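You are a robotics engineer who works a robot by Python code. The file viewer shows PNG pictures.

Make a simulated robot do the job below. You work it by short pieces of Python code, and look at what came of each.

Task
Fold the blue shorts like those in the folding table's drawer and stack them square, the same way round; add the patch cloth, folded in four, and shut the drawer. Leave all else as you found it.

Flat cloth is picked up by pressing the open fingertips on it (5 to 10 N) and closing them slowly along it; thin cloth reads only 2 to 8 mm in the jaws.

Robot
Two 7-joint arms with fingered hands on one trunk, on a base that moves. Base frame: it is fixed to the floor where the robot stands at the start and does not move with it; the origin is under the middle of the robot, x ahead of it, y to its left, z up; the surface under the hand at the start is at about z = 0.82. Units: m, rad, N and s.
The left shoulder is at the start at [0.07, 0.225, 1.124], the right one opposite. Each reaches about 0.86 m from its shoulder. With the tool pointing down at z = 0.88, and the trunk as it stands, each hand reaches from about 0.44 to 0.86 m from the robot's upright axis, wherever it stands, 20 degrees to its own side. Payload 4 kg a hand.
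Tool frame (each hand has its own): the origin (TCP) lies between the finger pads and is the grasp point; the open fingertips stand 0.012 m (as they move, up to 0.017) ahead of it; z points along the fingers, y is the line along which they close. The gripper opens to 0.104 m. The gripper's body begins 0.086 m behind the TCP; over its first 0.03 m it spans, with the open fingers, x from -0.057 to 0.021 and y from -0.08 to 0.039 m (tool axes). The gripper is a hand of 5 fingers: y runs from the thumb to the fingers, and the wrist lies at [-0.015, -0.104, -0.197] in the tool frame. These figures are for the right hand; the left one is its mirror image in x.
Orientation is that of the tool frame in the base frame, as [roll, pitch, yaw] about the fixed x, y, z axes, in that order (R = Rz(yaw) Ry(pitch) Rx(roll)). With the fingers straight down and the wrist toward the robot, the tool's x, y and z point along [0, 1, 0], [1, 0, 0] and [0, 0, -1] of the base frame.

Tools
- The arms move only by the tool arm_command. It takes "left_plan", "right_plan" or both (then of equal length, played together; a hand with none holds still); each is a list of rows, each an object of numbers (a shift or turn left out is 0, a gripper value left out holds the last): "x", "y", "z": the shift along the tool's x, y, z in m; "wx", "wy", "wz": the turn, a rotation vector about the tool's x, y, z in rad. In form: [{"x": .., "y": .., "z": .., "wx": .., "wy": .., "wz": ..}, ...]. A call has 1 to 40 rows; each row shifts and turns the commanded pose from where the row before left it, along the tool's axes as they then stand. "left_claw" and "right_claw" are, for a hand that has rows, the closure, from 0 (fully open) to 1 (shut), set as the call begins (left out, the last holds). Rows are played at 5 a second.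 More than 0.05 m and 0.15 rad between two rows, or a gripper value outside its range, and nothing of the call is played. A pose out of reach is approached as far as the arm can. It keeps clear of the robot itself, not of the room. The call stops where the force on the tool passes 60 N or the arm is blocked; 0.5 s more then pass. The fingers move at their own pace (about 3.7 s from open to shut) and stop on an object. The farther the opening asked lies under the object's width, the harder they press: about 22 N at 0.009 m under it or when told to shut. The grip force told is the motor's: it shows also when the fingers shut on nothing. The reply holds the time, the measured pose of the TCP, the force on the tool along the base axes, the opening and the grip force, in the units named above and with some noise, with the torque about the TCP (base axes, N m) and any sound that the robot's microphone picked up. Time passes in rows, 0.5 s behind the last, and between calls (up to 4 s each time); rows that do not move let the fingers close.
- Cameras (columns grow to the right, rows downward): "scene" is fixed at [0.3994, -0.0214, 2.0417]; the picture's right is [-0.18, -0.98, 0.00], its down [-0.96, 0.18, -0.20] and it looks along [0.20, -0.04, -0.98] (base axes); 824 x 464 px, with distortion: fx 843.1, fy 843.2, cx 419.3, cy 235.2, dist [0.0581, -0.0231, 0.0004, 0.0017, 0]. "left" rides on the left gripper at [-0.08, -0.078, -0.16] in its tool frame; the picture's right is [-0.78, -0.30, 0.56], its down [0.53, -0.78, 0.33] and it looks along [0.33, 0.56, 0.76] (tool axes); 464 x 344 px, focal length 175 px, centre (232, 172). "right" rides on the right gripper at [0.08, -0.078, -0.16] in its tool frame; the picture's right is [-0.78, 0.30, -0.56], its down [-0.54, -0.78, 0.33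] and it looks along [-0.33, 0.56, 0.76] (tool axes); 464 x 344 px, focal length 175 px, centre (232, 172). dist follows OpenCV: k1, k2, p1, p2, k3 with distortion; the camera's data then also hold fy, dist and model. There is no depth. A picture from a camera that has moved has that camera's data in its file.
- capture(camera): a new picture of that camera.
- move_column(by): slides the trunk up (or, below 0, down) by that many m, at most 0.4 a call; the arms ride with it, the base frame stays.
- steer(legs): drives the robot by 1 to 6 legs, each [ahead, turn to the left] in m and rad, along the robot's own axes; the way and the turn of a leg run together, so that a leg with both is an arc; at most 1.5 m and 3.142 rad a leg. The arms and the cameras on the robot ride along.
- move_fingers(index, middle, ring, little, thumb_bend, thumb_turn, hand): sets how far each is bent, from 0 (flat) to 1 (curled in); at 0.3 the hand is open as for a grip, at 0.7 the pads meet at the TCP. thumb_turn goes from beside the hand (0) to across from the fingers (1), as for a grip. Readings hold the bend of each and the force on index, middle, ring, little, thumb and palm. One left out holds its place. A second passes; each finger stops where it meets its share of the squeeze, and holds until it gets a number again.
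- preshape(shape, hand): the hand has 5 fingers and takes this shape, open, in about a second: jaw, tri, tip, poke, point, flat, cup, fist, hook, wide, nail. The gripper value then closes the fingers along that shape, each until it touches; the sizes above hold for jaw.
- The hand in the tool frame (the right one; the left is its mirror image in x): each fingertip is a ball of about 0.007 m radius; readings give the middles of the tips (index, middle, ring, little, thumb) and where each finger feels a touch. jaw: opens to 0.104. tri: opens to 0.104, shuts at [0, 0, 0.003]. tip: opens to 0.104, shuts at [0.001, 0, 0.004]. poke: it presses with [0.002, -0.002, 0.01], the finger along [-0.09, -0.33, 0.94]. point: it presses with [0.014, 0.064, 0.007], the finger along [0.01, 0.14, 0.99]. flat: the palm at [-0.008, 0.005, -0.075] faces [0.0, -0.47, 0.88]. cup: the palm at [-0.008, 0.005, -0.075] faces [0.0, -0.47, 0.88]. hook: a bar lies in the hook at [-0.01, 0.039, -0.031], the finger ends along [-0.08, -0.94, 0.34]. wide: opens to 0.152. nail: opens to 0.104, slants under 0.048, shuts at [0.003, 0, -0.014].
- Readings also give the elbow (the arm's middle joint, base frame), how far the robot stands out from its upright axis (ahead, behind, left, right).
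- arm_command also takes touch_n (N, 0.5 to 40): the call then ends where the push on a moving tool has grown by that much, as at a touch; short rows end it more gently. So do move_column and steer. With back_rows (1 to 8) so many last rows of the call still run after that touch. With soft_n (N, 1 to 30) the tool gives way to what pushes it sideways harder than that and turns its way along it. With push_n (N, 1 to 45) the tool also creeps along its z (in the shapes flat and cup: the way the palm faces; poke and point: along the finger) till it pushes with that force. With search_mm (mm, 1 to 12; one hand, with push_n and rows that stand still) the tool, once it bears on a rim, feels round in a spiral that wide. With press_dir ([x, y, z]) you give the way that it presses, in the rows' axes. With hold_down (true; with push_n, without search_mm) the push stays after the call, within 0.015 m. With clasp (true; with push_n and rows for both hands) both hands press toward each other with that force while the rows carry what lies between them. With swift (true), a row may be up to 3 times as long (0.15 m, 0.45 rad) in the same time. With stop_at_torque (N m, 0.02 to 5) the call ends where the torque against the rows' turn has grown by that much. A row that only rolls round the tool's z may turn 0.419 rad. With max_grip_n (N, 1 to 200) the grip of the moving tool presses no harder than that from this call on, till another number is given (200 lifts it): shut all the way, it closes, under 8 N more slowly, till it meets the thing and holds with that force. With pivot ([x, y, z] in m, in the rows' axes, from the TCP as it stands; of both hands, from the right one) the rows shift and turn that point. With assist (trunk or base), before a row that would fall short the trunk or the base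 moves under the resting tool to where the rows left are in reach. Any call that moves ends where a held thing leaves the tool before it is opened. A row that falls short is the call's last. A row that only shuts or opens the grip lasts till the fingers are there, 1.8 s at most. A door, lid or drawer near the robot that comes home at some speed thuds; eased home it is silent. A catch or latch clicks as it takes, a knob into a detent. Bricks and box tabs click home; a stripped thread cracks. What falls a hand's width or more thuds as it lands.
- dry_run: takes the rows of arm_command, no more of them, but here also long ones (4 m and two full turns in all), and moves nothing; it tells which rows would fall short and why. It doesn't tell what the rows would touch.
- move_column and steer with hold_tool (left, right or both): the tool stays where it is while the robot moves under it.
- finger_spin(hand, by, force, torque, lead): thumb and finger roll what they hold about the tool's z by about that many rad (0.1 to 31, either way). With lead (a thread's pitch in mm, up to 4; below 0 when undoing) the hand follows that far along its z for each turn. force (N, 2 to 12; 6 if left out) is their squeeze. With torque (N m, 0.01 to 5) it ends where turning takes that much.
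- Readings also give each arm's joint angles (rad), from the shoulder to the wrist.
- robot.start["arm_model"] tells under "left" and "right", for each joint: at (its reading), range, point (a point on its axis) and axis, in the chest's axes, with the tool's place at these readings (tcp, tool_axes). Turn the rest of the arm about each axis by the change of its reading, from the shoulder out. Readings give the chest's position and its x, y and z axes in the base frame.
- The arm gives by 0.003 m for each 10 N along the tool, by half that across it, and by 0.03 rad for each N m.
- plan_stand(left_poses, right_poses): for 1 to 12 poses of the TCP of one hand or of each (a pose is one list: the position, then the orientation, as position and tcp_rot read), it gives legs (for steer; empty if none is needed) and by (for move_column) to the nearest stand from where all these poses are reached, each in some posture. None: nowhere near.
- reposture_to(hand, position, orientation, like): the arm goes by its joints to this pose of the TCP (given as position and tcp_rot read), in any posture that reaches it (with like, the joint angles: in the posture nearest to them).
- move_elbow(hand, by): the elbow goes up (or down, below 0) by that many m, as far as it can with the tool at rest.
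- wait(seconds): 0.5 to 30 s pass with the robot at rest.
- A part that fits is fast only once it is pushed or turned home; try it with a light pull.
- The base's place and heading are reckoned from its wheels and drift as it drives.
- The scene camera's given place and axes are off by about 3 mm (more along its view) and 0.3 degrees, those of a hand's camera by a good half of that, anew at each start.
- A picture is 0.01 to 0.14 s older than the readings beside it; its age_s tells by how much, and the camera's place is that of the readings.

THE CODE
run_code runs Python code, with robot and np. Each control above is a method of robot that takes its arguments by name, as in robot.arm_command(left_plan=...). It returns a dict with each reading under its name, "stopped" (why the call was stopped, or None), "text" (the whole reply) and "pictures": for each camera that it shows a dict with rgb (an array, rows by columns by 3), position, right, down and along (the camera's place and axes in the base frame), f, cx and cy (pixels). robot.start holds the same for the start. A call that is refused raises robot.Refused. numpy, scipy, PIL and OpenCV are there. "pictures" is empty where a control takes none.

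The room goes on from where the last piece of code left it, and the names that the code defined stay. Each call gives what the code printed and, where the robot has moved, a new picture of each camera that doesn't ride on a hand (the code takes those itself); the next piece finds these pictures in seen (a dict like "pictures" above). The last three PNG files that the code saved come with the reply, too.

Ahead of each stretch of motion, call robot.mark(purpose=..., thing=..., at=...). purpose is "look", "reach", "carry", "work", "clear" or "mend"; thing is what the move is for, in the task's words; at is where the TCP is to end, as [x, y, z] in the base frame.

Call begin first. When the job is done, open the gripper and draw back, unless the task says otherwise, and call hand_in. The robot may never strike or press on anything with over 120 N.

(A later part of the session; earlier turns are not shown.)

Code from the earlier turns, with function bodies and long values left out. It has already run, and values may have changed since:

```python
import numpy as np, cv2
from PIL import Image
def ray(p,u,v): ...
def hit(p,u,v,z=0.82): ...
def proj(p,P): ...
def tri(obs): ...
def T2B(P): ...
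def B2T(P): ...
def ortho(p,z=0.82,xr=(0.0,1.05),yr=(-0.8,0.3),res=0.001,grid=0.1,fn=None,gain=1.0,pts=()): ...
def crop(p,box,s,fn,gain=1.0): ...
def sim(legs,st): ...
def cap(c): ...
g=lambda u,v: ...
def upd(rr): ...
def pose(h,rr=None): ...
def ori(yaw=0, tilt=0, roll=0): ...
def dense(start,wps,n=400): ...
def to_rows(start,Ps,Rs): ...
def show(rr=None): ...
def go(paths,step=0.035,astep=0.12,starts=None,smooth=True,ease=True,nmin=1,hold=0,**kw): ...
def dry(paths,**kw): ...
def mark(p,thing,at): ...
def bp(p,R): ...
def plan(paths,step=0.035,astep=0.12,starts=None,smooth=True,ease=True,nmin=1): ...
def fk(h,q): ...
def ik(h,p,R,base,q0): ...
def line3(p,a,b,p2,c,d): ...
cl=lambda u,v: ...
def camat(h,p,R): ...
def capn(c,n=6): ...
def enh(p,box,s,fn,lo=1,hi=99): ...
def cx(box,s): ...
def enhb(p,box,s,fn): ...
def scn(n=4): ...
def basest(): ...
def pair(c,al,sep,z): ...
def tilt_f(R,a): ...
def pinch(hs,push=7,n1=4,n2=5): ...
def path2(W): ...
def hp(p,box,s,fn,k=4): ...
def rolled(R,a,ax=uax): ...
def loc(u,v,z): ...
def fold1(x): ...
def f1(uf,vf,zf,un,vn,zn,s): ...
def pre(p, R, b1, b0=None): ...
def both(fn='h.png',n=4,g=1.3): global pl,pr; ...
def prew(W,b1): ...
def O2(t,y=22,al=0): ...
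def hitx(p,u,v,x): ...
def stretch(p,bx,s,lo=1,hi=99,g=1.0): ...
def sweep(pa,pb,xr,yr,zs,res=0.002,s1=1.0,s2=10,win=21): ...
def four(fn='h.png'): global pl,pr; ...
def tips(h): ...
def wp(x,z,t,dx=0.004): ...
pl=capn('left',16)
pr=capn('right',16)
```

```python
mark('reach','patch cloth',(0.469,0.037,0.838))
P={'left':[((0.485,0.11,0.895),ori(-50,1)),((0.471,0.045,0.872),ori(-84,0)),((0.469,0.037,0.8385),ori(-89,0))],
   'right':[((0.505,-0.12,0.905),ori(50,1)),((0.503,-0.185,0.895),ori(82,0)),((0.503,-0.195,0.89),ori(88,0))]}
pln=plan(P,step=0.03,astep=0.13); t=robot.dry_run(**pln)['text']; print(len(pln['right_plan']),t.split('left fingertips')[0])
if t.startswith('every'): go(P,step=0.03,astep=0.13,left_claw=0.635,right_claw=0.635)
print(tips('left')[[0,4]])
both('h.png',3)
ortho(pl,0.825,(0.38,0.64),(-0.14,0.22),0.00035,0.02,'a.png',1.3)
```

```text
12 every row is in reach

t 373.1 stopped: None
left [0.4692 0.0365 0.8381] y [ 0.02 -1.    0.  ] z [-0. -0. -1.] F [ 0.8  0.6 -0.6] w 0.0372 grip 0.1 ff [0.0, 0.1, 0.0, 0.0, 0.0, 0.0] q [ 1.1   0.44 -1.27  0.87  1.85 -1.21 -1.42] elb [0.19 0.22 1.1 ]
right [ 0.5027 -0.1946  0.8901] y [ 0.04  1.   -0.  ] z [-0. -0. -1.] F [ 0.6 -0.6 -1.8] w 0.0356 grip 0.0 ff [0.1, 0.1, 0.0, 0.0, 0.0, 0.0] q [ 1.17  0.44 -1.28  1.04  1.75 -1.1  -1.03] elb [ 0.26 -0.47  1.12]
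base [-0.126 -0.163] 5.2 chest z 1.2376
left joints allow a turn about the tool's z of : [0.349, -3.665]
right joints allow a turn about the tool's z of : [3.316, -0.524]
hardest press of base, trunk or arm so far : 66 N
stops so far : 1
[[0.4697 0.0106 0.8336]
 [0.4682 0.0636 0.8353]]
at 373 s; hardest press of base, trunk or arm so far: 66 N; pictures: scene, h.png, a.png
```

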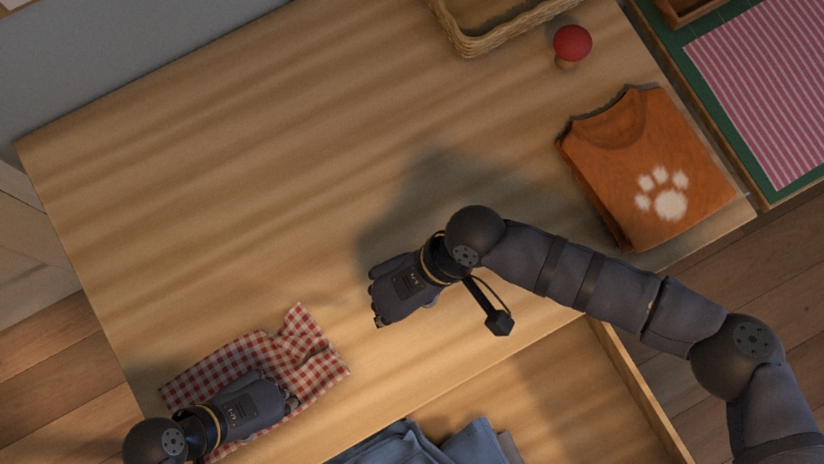

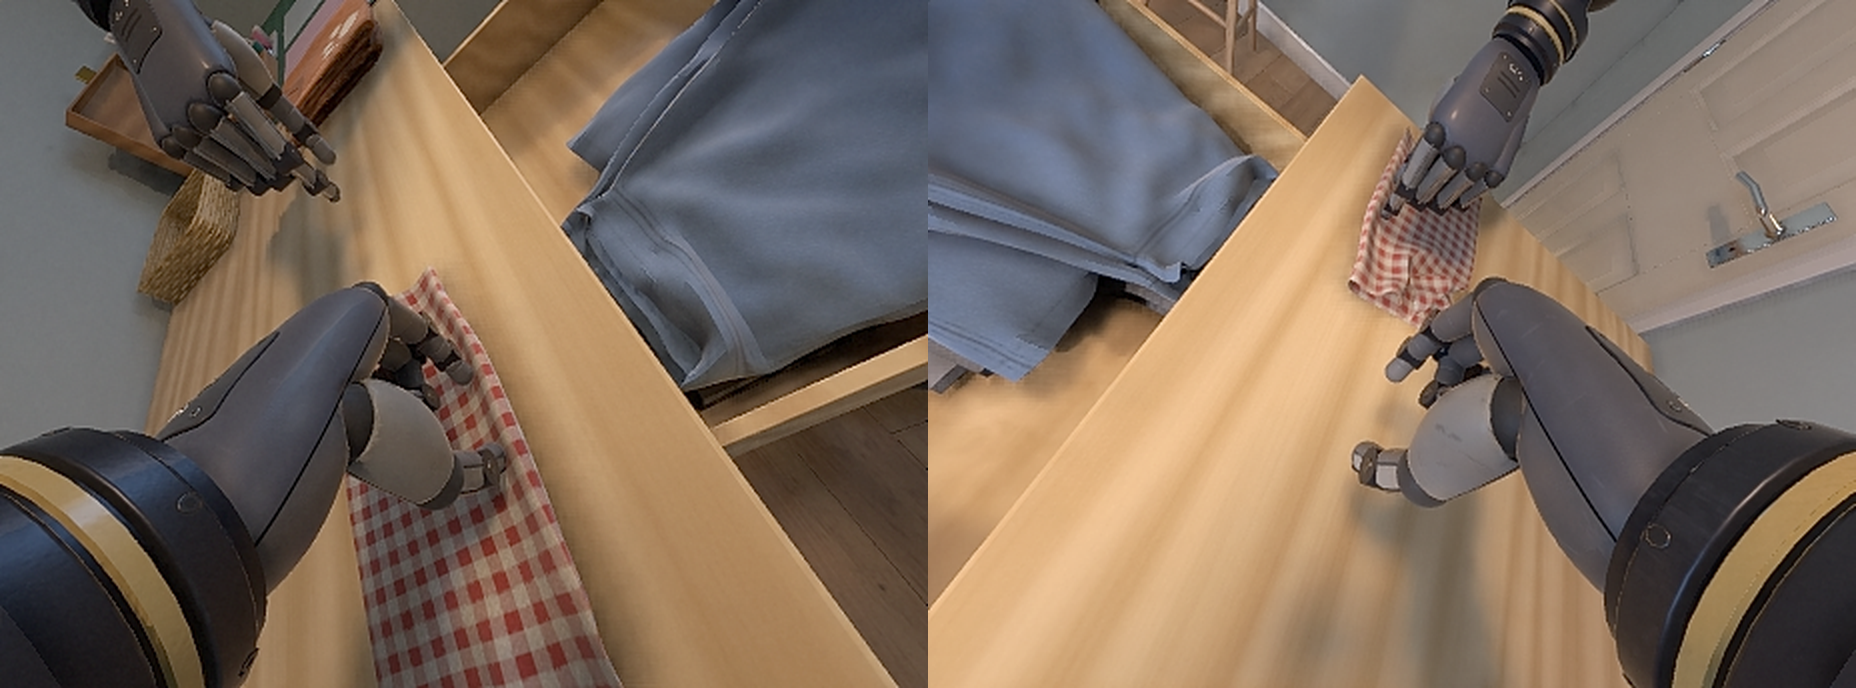

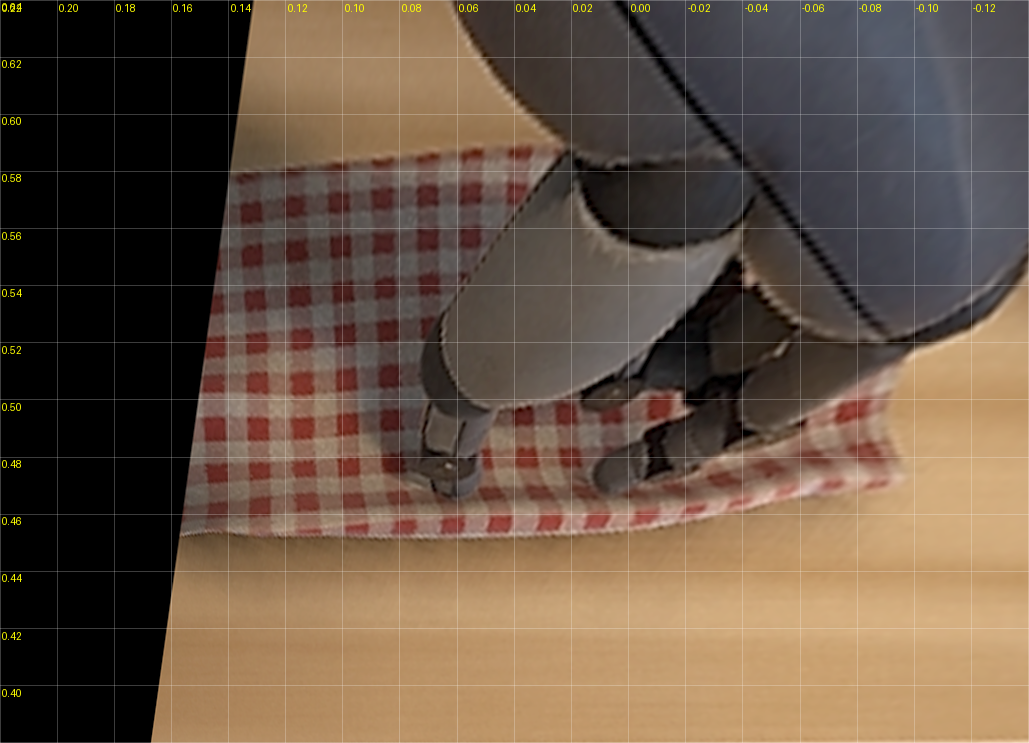

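```python
I=Image.new('RGB',(1500,1100)); I.paste(stretch(pr,(0,90,150,200),10,g=1.4),(0,0)); I.save('b.png')
mark('carry','patch cloth',(0.412,-0.088,0.834))
p,R=pose('left'); d=R.T@np.array([-0.057,-0.125,0.0])
w=np.array([0.4,0.8]+[1]*8+[0.7,0.35]); w=w/w.sum()
rows=[dict(x=0.)]*3+[dict(x=float(d[0]*k),y=float(d[1]*k)) for k in w]
upd(robot.arm_command(left_plan=rows,push_n=5)); show()
print(tips('left')[[0,4]])
both('h.png',3)
ps=scn(4); ortho(ps,0.825,(0.33,0.60),(-0.28,0.12),0.0004,0.02,'o.png',1.3)
```

```text
t 376.6 stopped: None
left [ 0.4131 -0.0874  0.8329] y [ 0.02 -1.   -0.  ] z [ 0.  0. -1.] F [2.3 4.1 6.8] w 0.0404 grip 2.3 ff [0.0, 0.0, 0.0, 0.0, 0.1, 0.0] q [ 1.04  0.4  -1.34  1.23  1.65 -1.02 -1.02] elb [0.19 0.21 1.08]
right [ 0.5024 -0.1945  0.8904] y [ 0.04  1.   -0.  ] z [-0. -0. -1.] F [ 0.5 -0.7 -2. ] w 0.0356 grip 0.1 ff [0.0, 0.0, 0.0, 0.1, 0.0, 0.0] q [ 1.17  0.44 -1.28  1.04  1.75 -1.1  -1.03] elb [ 0.26 -0.47  1.12]
base [-0.126 -0.163] 5.2 chest z 1.2376
left joints allow a turn about the tool's z of : [1.222, -3.665]
hardest press of base, trunk or arm so far : 66 N
stops so far : 1
[[ 0.4123 -0.1149  0.8287]
 [ 0.4137 -0.0603  0.8301]]
at 377 s; hardest press of base, trunk or arm so far: 66 N; pictures: scene, b.png, h.png, o.png
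```

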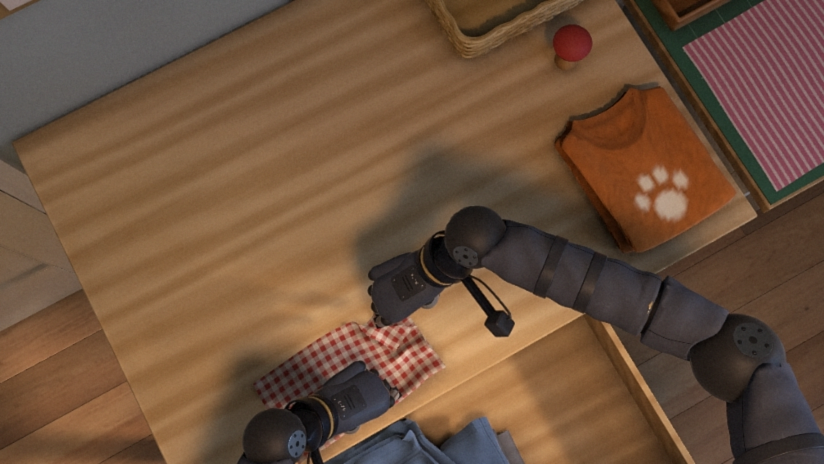

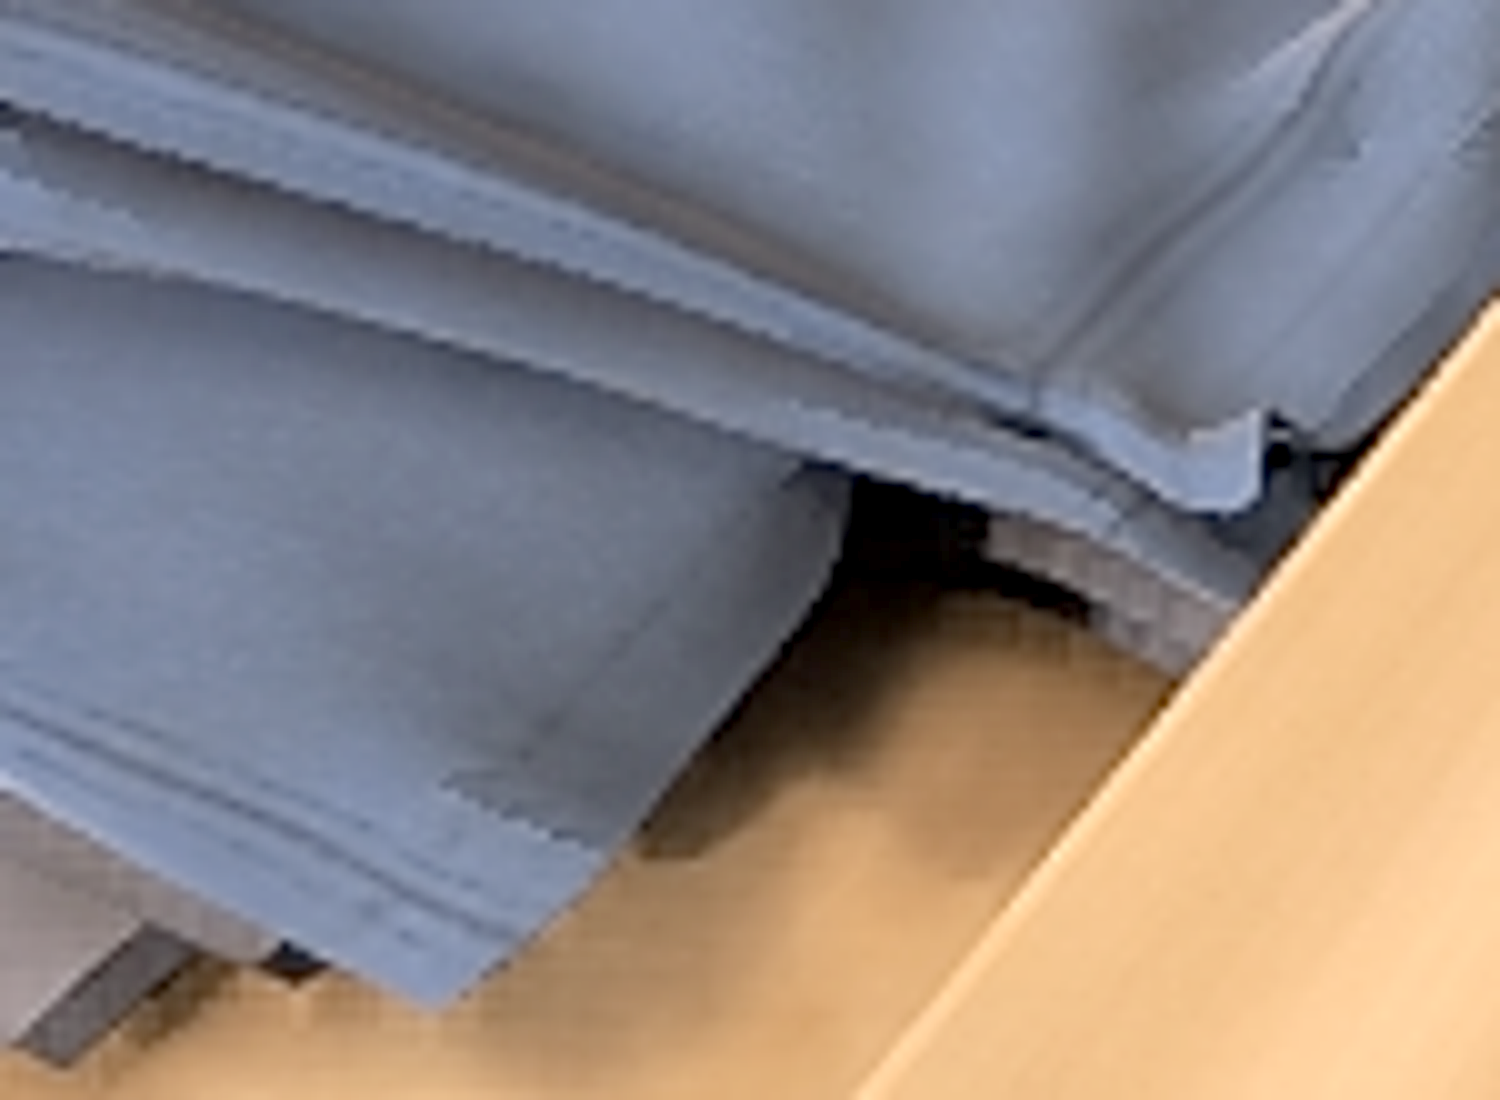

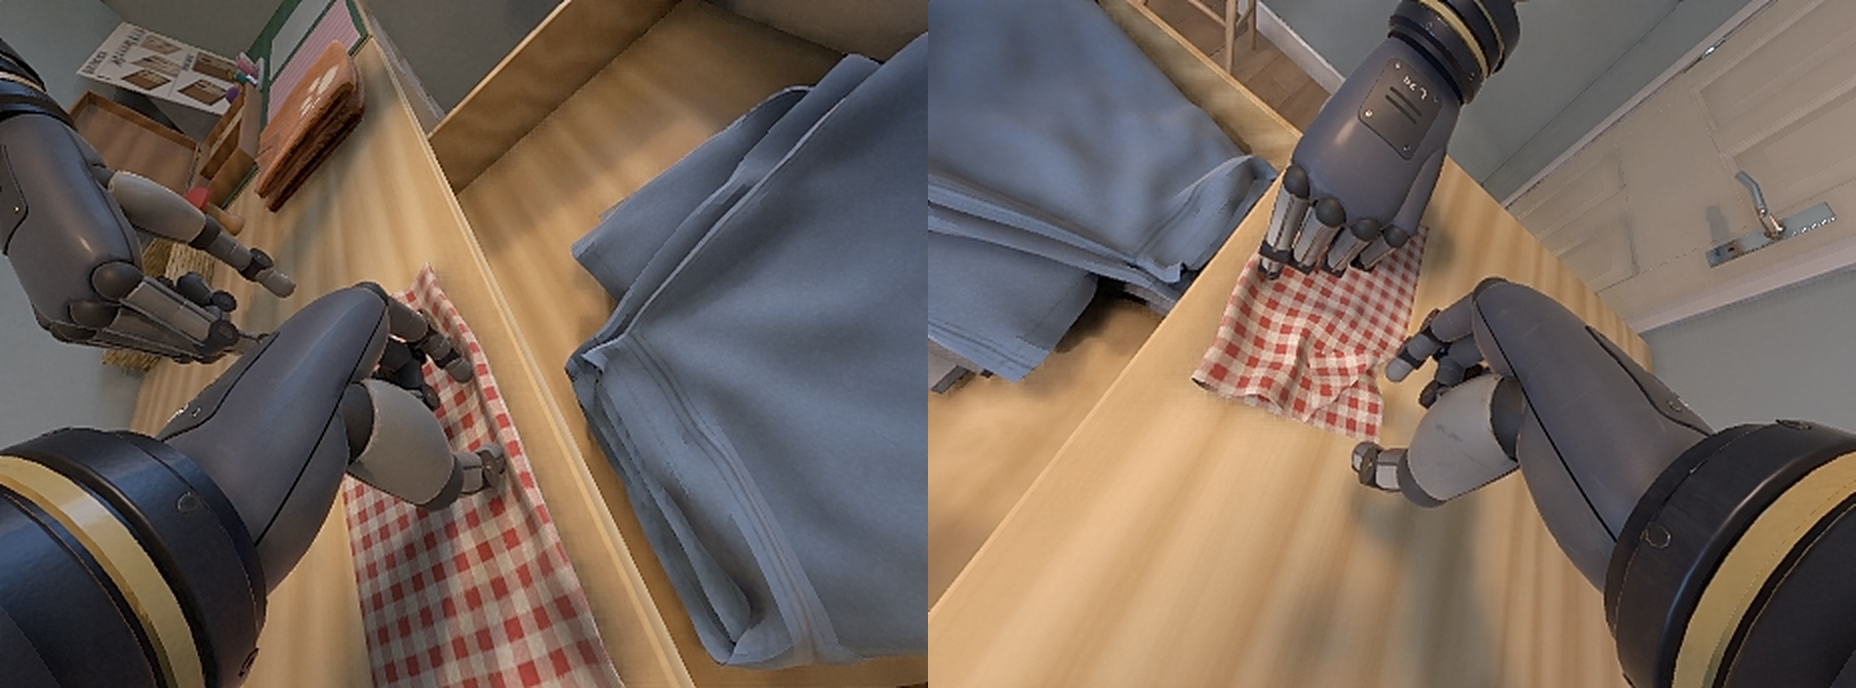

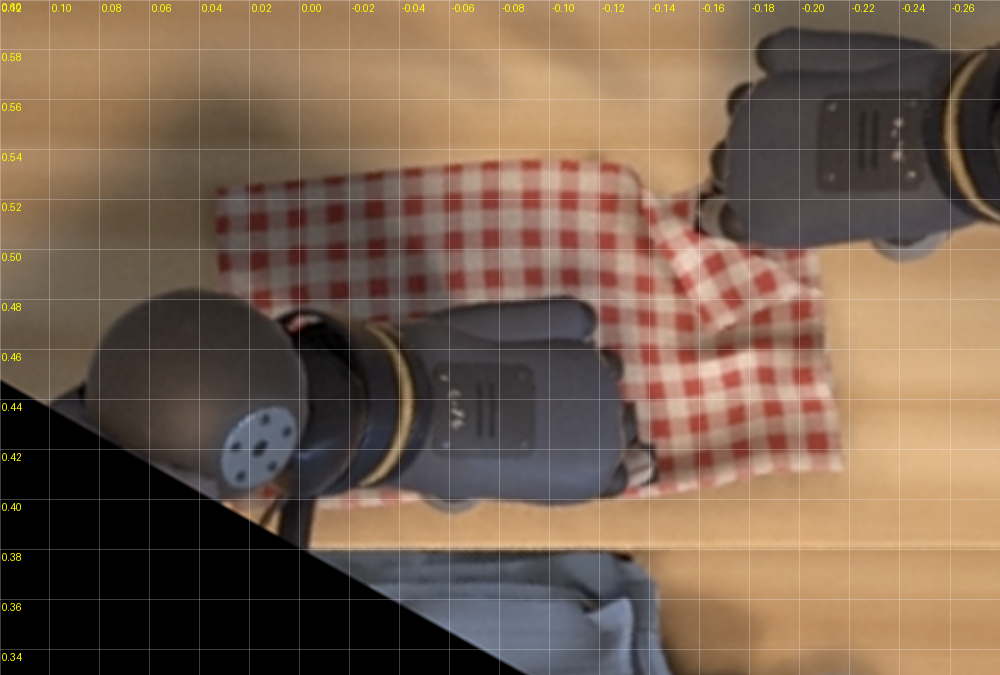

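```python
pr=capn('right',12)
ortho(pr,0.825,(0.39,0.56),(-0.25,-0.05),0.0002,0.01,'b.png',1.3)
ps=scn(8); ortho(ps,0.825,(0.39,0.56),(-0.25,-0.05),0.0002,0.01,'o.png',1.3)
```

```text
at 377 s; hardest press of base, trunk or arm so far: 66 N; pictures: b.png, o.png
```

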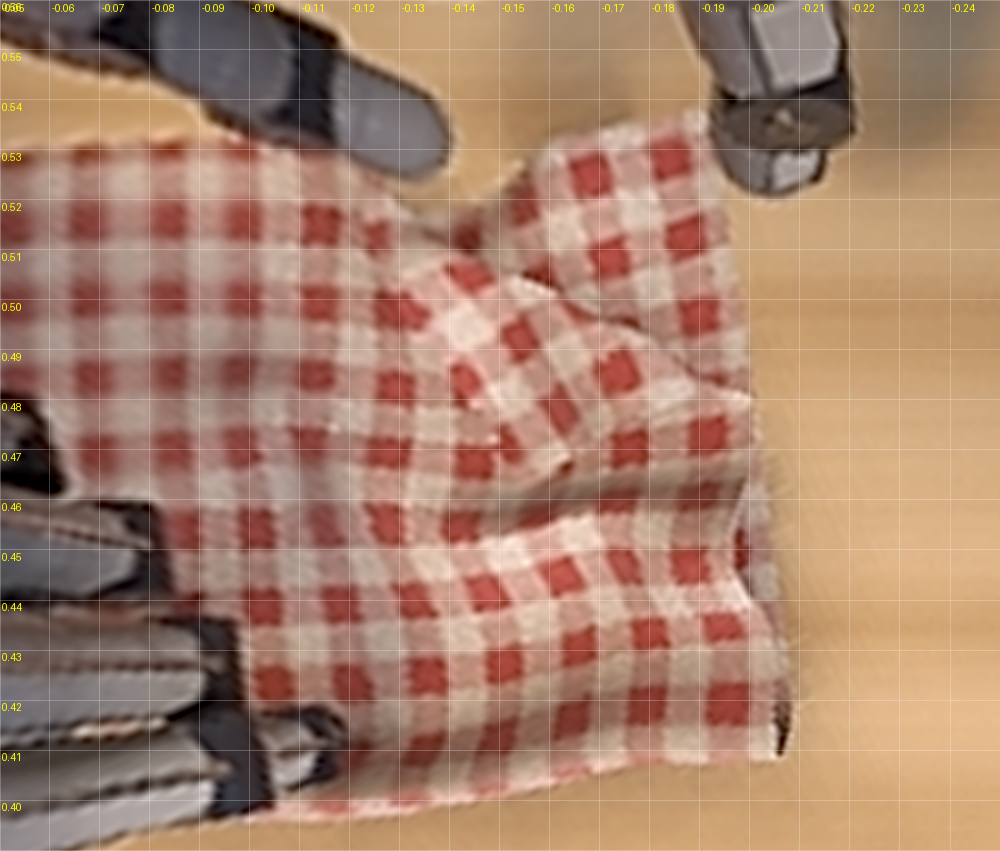

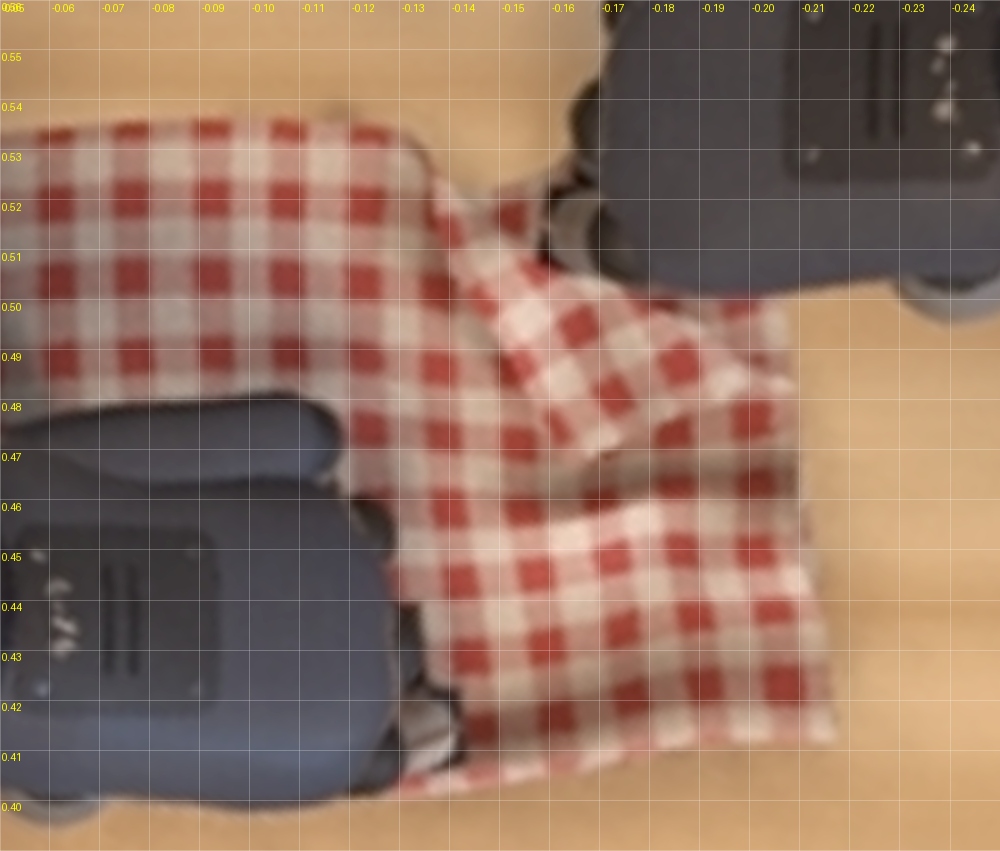

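```python
mark('mend','patch cloth',(0.4456,-0.174,0.848))
Os=ori(28,-15)
P={'right':[((0.47,-0.195,0.882),ori(52,-8)),((0.448,-0.178,0.864),ori(30,-14)),((0.4456,-0.174,0.849),Os)]}
pln=plan(P,step=0.018,astep=0.13); t=robot.dry_run(**pln)['text']; print(len(pln['right_plan']),t.split('right fingertips')[0])
if t.startswith('every'): go(P,step=0.018,astep=0.13,right_claw=0.52)
print(tips('right')[[0,4]])
both('h.png',3)
```

```text
10 every row is in reach

t 379.1 stopped: None
left [ 0.4123 -0.0894  0.833 ] y [ 0.02 -1.    0.  ] z [ 0. -0. -1.] F [-0.5  3.4  5.5] w 0.0276 grip 0.6 ff [0.0, 0.0, 0.0, 0.1, 0.1, 0.1] q [ 1.04  0.4  -1.34  1.24  1.65 -1.02 -1.02] elb [0.18 0.21 1.08]
right [ 0.4455 -0.1743  0.8489] y [ 0.85  0.45 -0.26] z [-0.23 -0.12 -0.97] F [-0.5  1.1  2.1] w 0.0472 grip 0.1 ff [0.0, 0.0, 0.0, 0.1, 0.0, 0.0] q [ 1.17  0.45 -1.5   1.46  0.98 -1.12  0.69] elb [ 0.26 -0.48  1.12]
base [-0.126 -0.163] 5.2 chest z 1.2378
right joints allow a turn about the tool's z of : [1.396, -1.571]
hardest press of base, trunk or arm so far : 66 N
stops so far : 1
[[ 0.4716 -0.1602  0.8363]
 [ 0.4168 -0.1901  0.8542]]
at 379 s; hardest press of base, trunk or arm so far: 66 N; pictures: scene, h.png
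```

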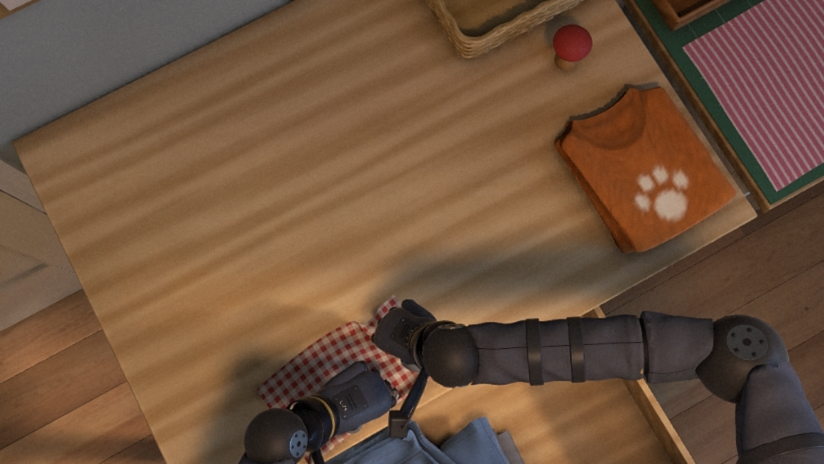

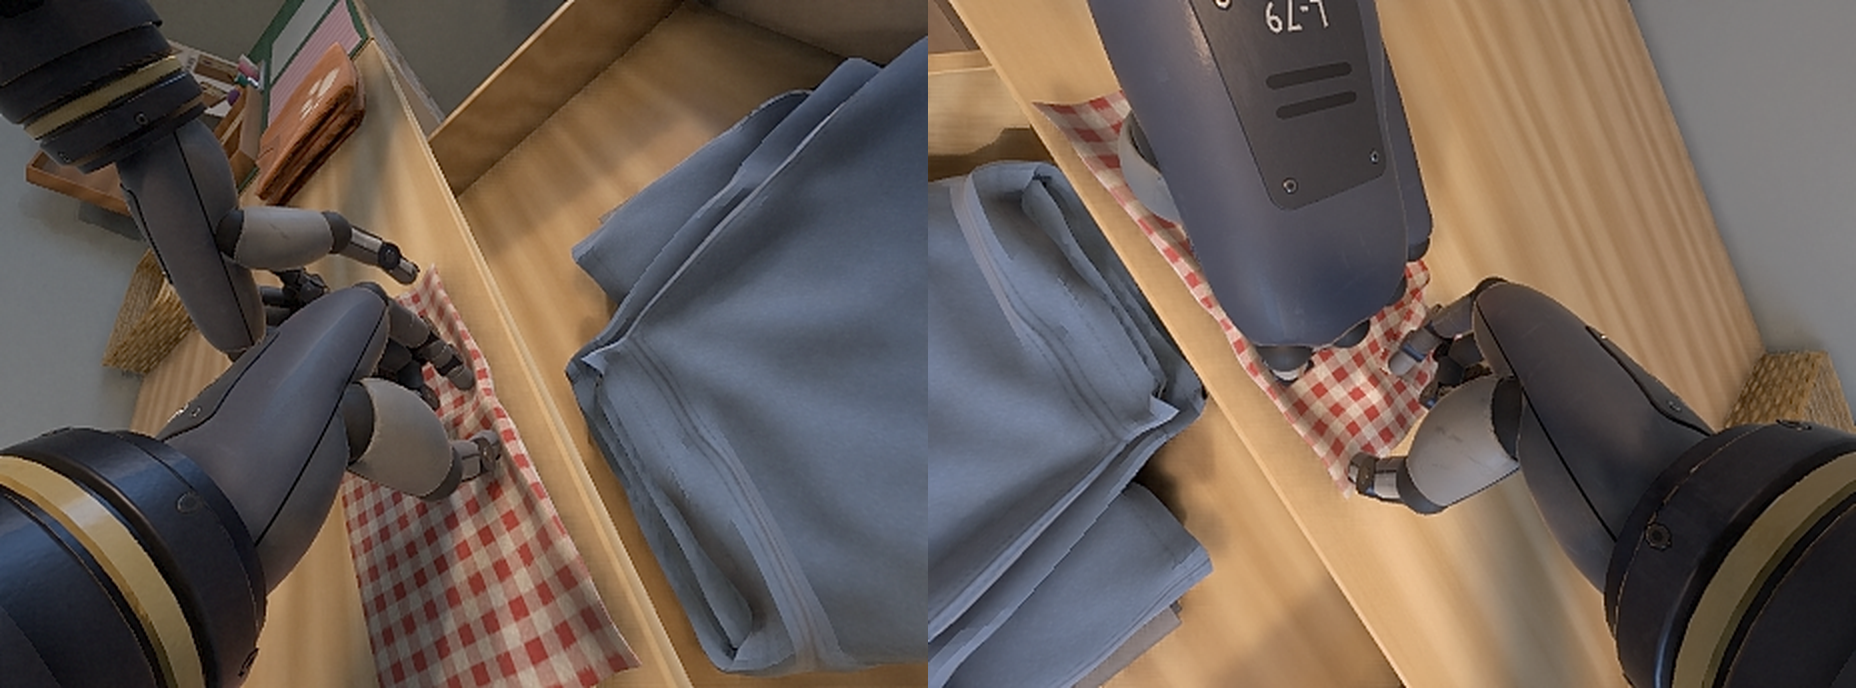

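```python
pr=capn('right',8)
ortho(pr,0.825,(0.39,0.56),(-0.25,-0.05),0.0002,0.01,'b.png',1.5,pts=[tips('right')[0]])
print(tips('left')[[0,4]])
```

```text
[[ 0.4127 -0.1107  0.8284]
 [ 0.4112 -0.0692  0.83  ]]
at 379 s; hardest press of base, trunk or arm so far: 66 N; pictures: b.png
```

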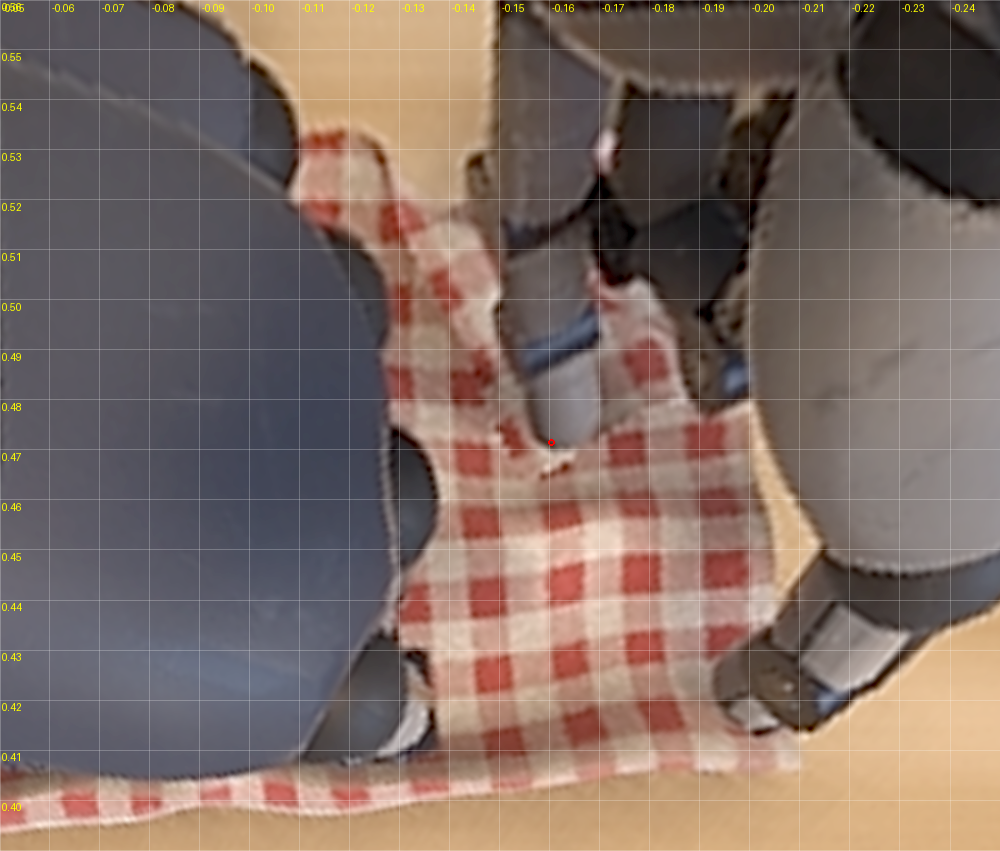

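```python
p,R=pose('right'); nrm=np.array([0.85,-0.53,0])
s0=p+[0.002,0.001,-0.0085]
Ps=[p+[0.002,0.001,-0.005],s0,s0]+[s0+nrm*d for d in (0.004,0.011,0.019,0.027,0.035,0.043,0.051,0.058)]+[s0+nrm*0.064+[0,0,0.006],s0+nrm*0.068+[0,0,0.02],s0+nrm*0.068+[0,0,0.035]]
mark('mend','patch cloth',Ps[-4])
upd(robot.arm_command(right_plan=to_rows((p,R),np.array(Ps),[R]*len(Ps)))); show()
both('h.png',4)
ortho(pr,0.825,(0.39,0.56),(-0.25,-0.05),0.0002,0.01,'b.png',1.5)
```

```text
t 382.8 stopped: None
left [ 0.4122 -0.0893  0.833 ] y [ 0.02 -1.    0.01] z [ 0.   -0.01 -1.  ] F [-0.5  3.3  5.5] w 0.0276 grip 0.7 ff [0.0, 0.0, 0.0, 0.1, 0.0, 0.1] q [ 1.04  0.4  -1.34  1.23  1.65 -1.02 -1.02] elb [0.18 0.21 1.08]
right [ 0.5055 -0.2091  0.8753] y [ 0.85  0.45 -0.26] z [-0.23 -0.12 -0.97] F [ 0.7  0.3 -1.9] w 0.0508 grip 0.0 ff [0.0, 0.1, 0.0, 0.0, 0.0, 0.0] q [ 1.23  0.44 -1.45  1.26  1.12 -1.1   0.46] elb [ 0.26 -0.47  1.14]
base [-0.126 -0.163] 5.2 chest z 1.2383
right joints allow a turn about the tool's z of : [1.745, -1.047]
hardest press of base, trunk or arm so far : 66 N
stops so far : 1
at 383 s; hardest press of base, trunk or arm so far: 66 N; pictures: scene, h.png, b.png
```

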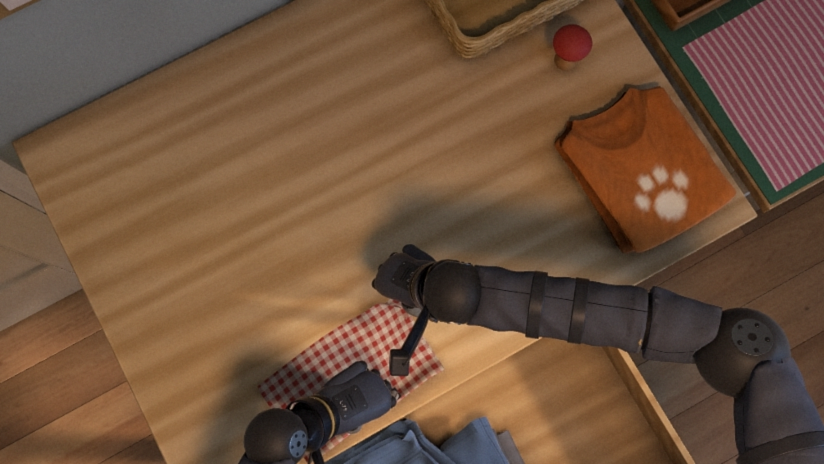

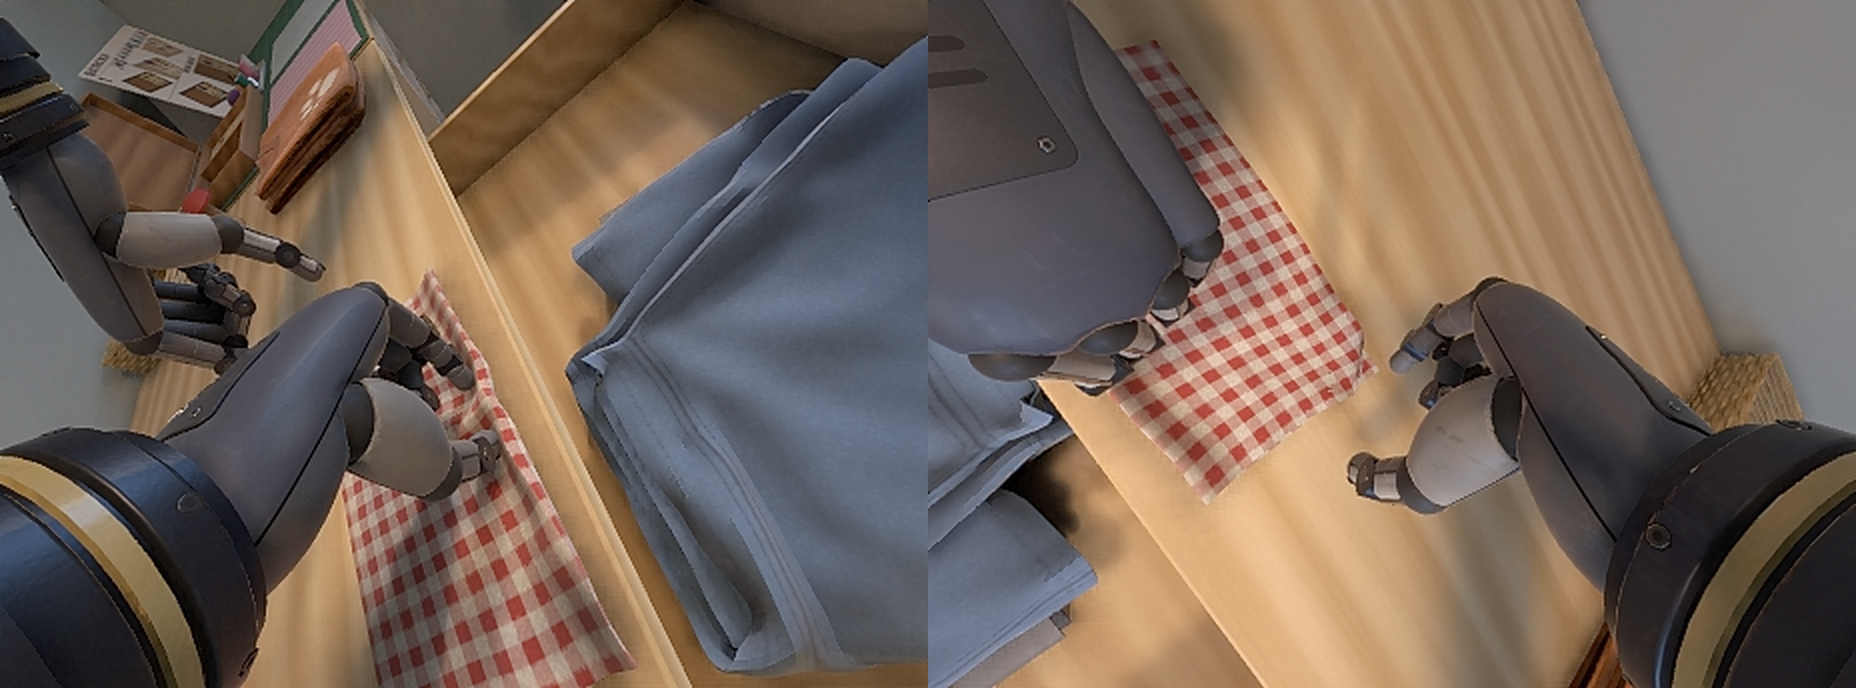

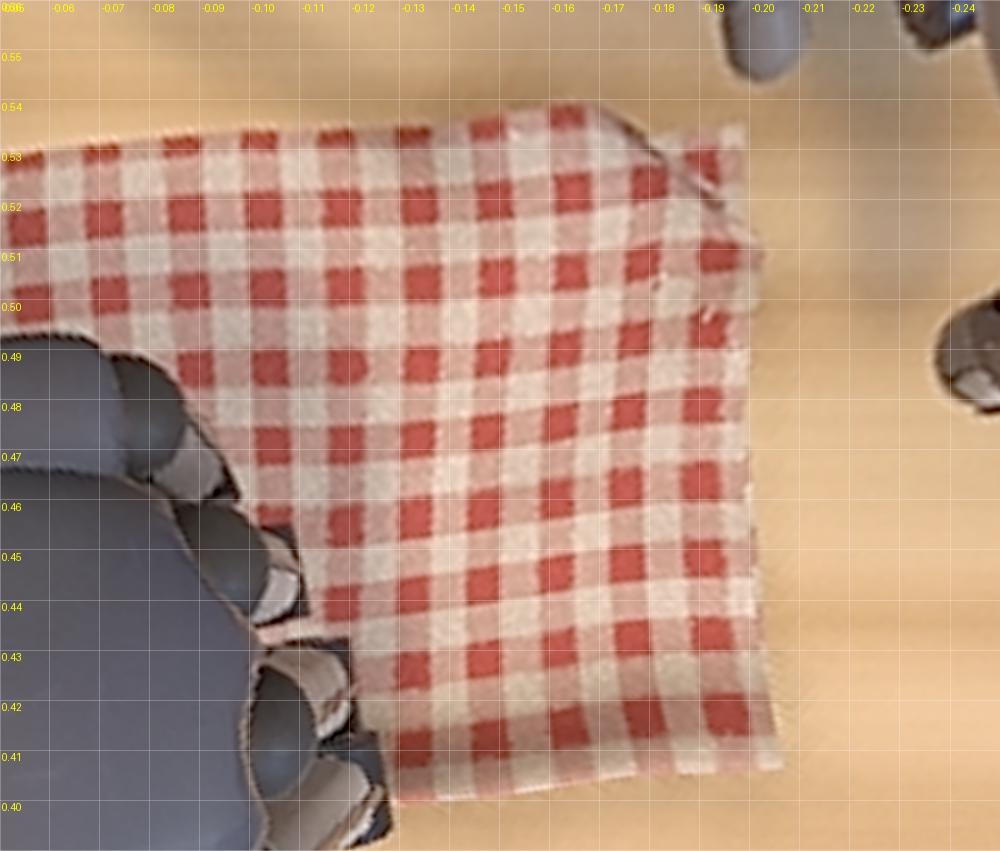

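```python
mark('reach','patch cloth',(0.508,-0.085,0.837))
P={'right':[((0.515,-0.17,0.878),ori(60,-7)),((0.513,-0.11,0.868),ori(88,-1)),((0.509,-0.087,0.852),ori(92,0)),((0.5085,-0.085,0.838),ori(92,0))]}
pln=plan(P,step=0.02,astep=0.13); t=robot.dry_run(**pln)['text']; print(len(pln['right_plan']),t.split('right fingertips')[0])
if t.startswith('every'): go(P,step=0.02,astep=0.13,right_claw=0.635)
print(tips('right')[[0,4]],tips('left')[[0,4]])
both('h.png',4)
ortho(pr,0.825,(0.38,0.56),(-0.23,0.06),0.00028,0.02,'b.png',1.5)
ps=scn(4); crop(ps,(220,260,560,464),4,'s.png',1.3)
```

```text
12 every row is in reach

t 385.8 stopped: None
left [ 0.4122 -0.0893  0.833 ] y [ 0.02 -1.    0.01] z [ 0.   -0.01 -1.  ] F [-0.5  3.5  5.4] w 0.0276 grip 0.5 ff [0.0, 0.0, 0.0, 0.0, 0.0, 0.0] q [ 1.04  0.4  -1.34  1.24  1.65 -1.02 -1.02] elb [0.18 0.21 1.08]
right [ 0.5085 -0.0848  0.8377] y [-0.04  1.    0.  ] z [-0.  0. -1.] F [ 1.  -0.4  2.2] w 0.038 grip 0.0 ff [0.0, 0.1, 0.0, 0.0, 0.0, 0.0] q [ 1.14  0.02 -1.22  0.53  1.69 -1.09 -1.25] elb [ 0.27 -0.34  1.11]
base [-0.126 -0.163] 5.2 chest z 1.238
right joints allow a turn about the tool's z of : [1.745, 0.0]
hardest press of base, trunk or arm so far : 66 N
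stops so far : 1
[[ 0.5077 -0.0588  0.8345]
 [ 0.5094 -0.1111  0.8354]] [[ 0.4127 -0.1106  0.8284]
 [ 0.411  -0.0692  0.83  ]]
at 386 s; hardest press of base, trunk or arm so far: 66 N; pictures: scene, h.png, b.png, s.png
```

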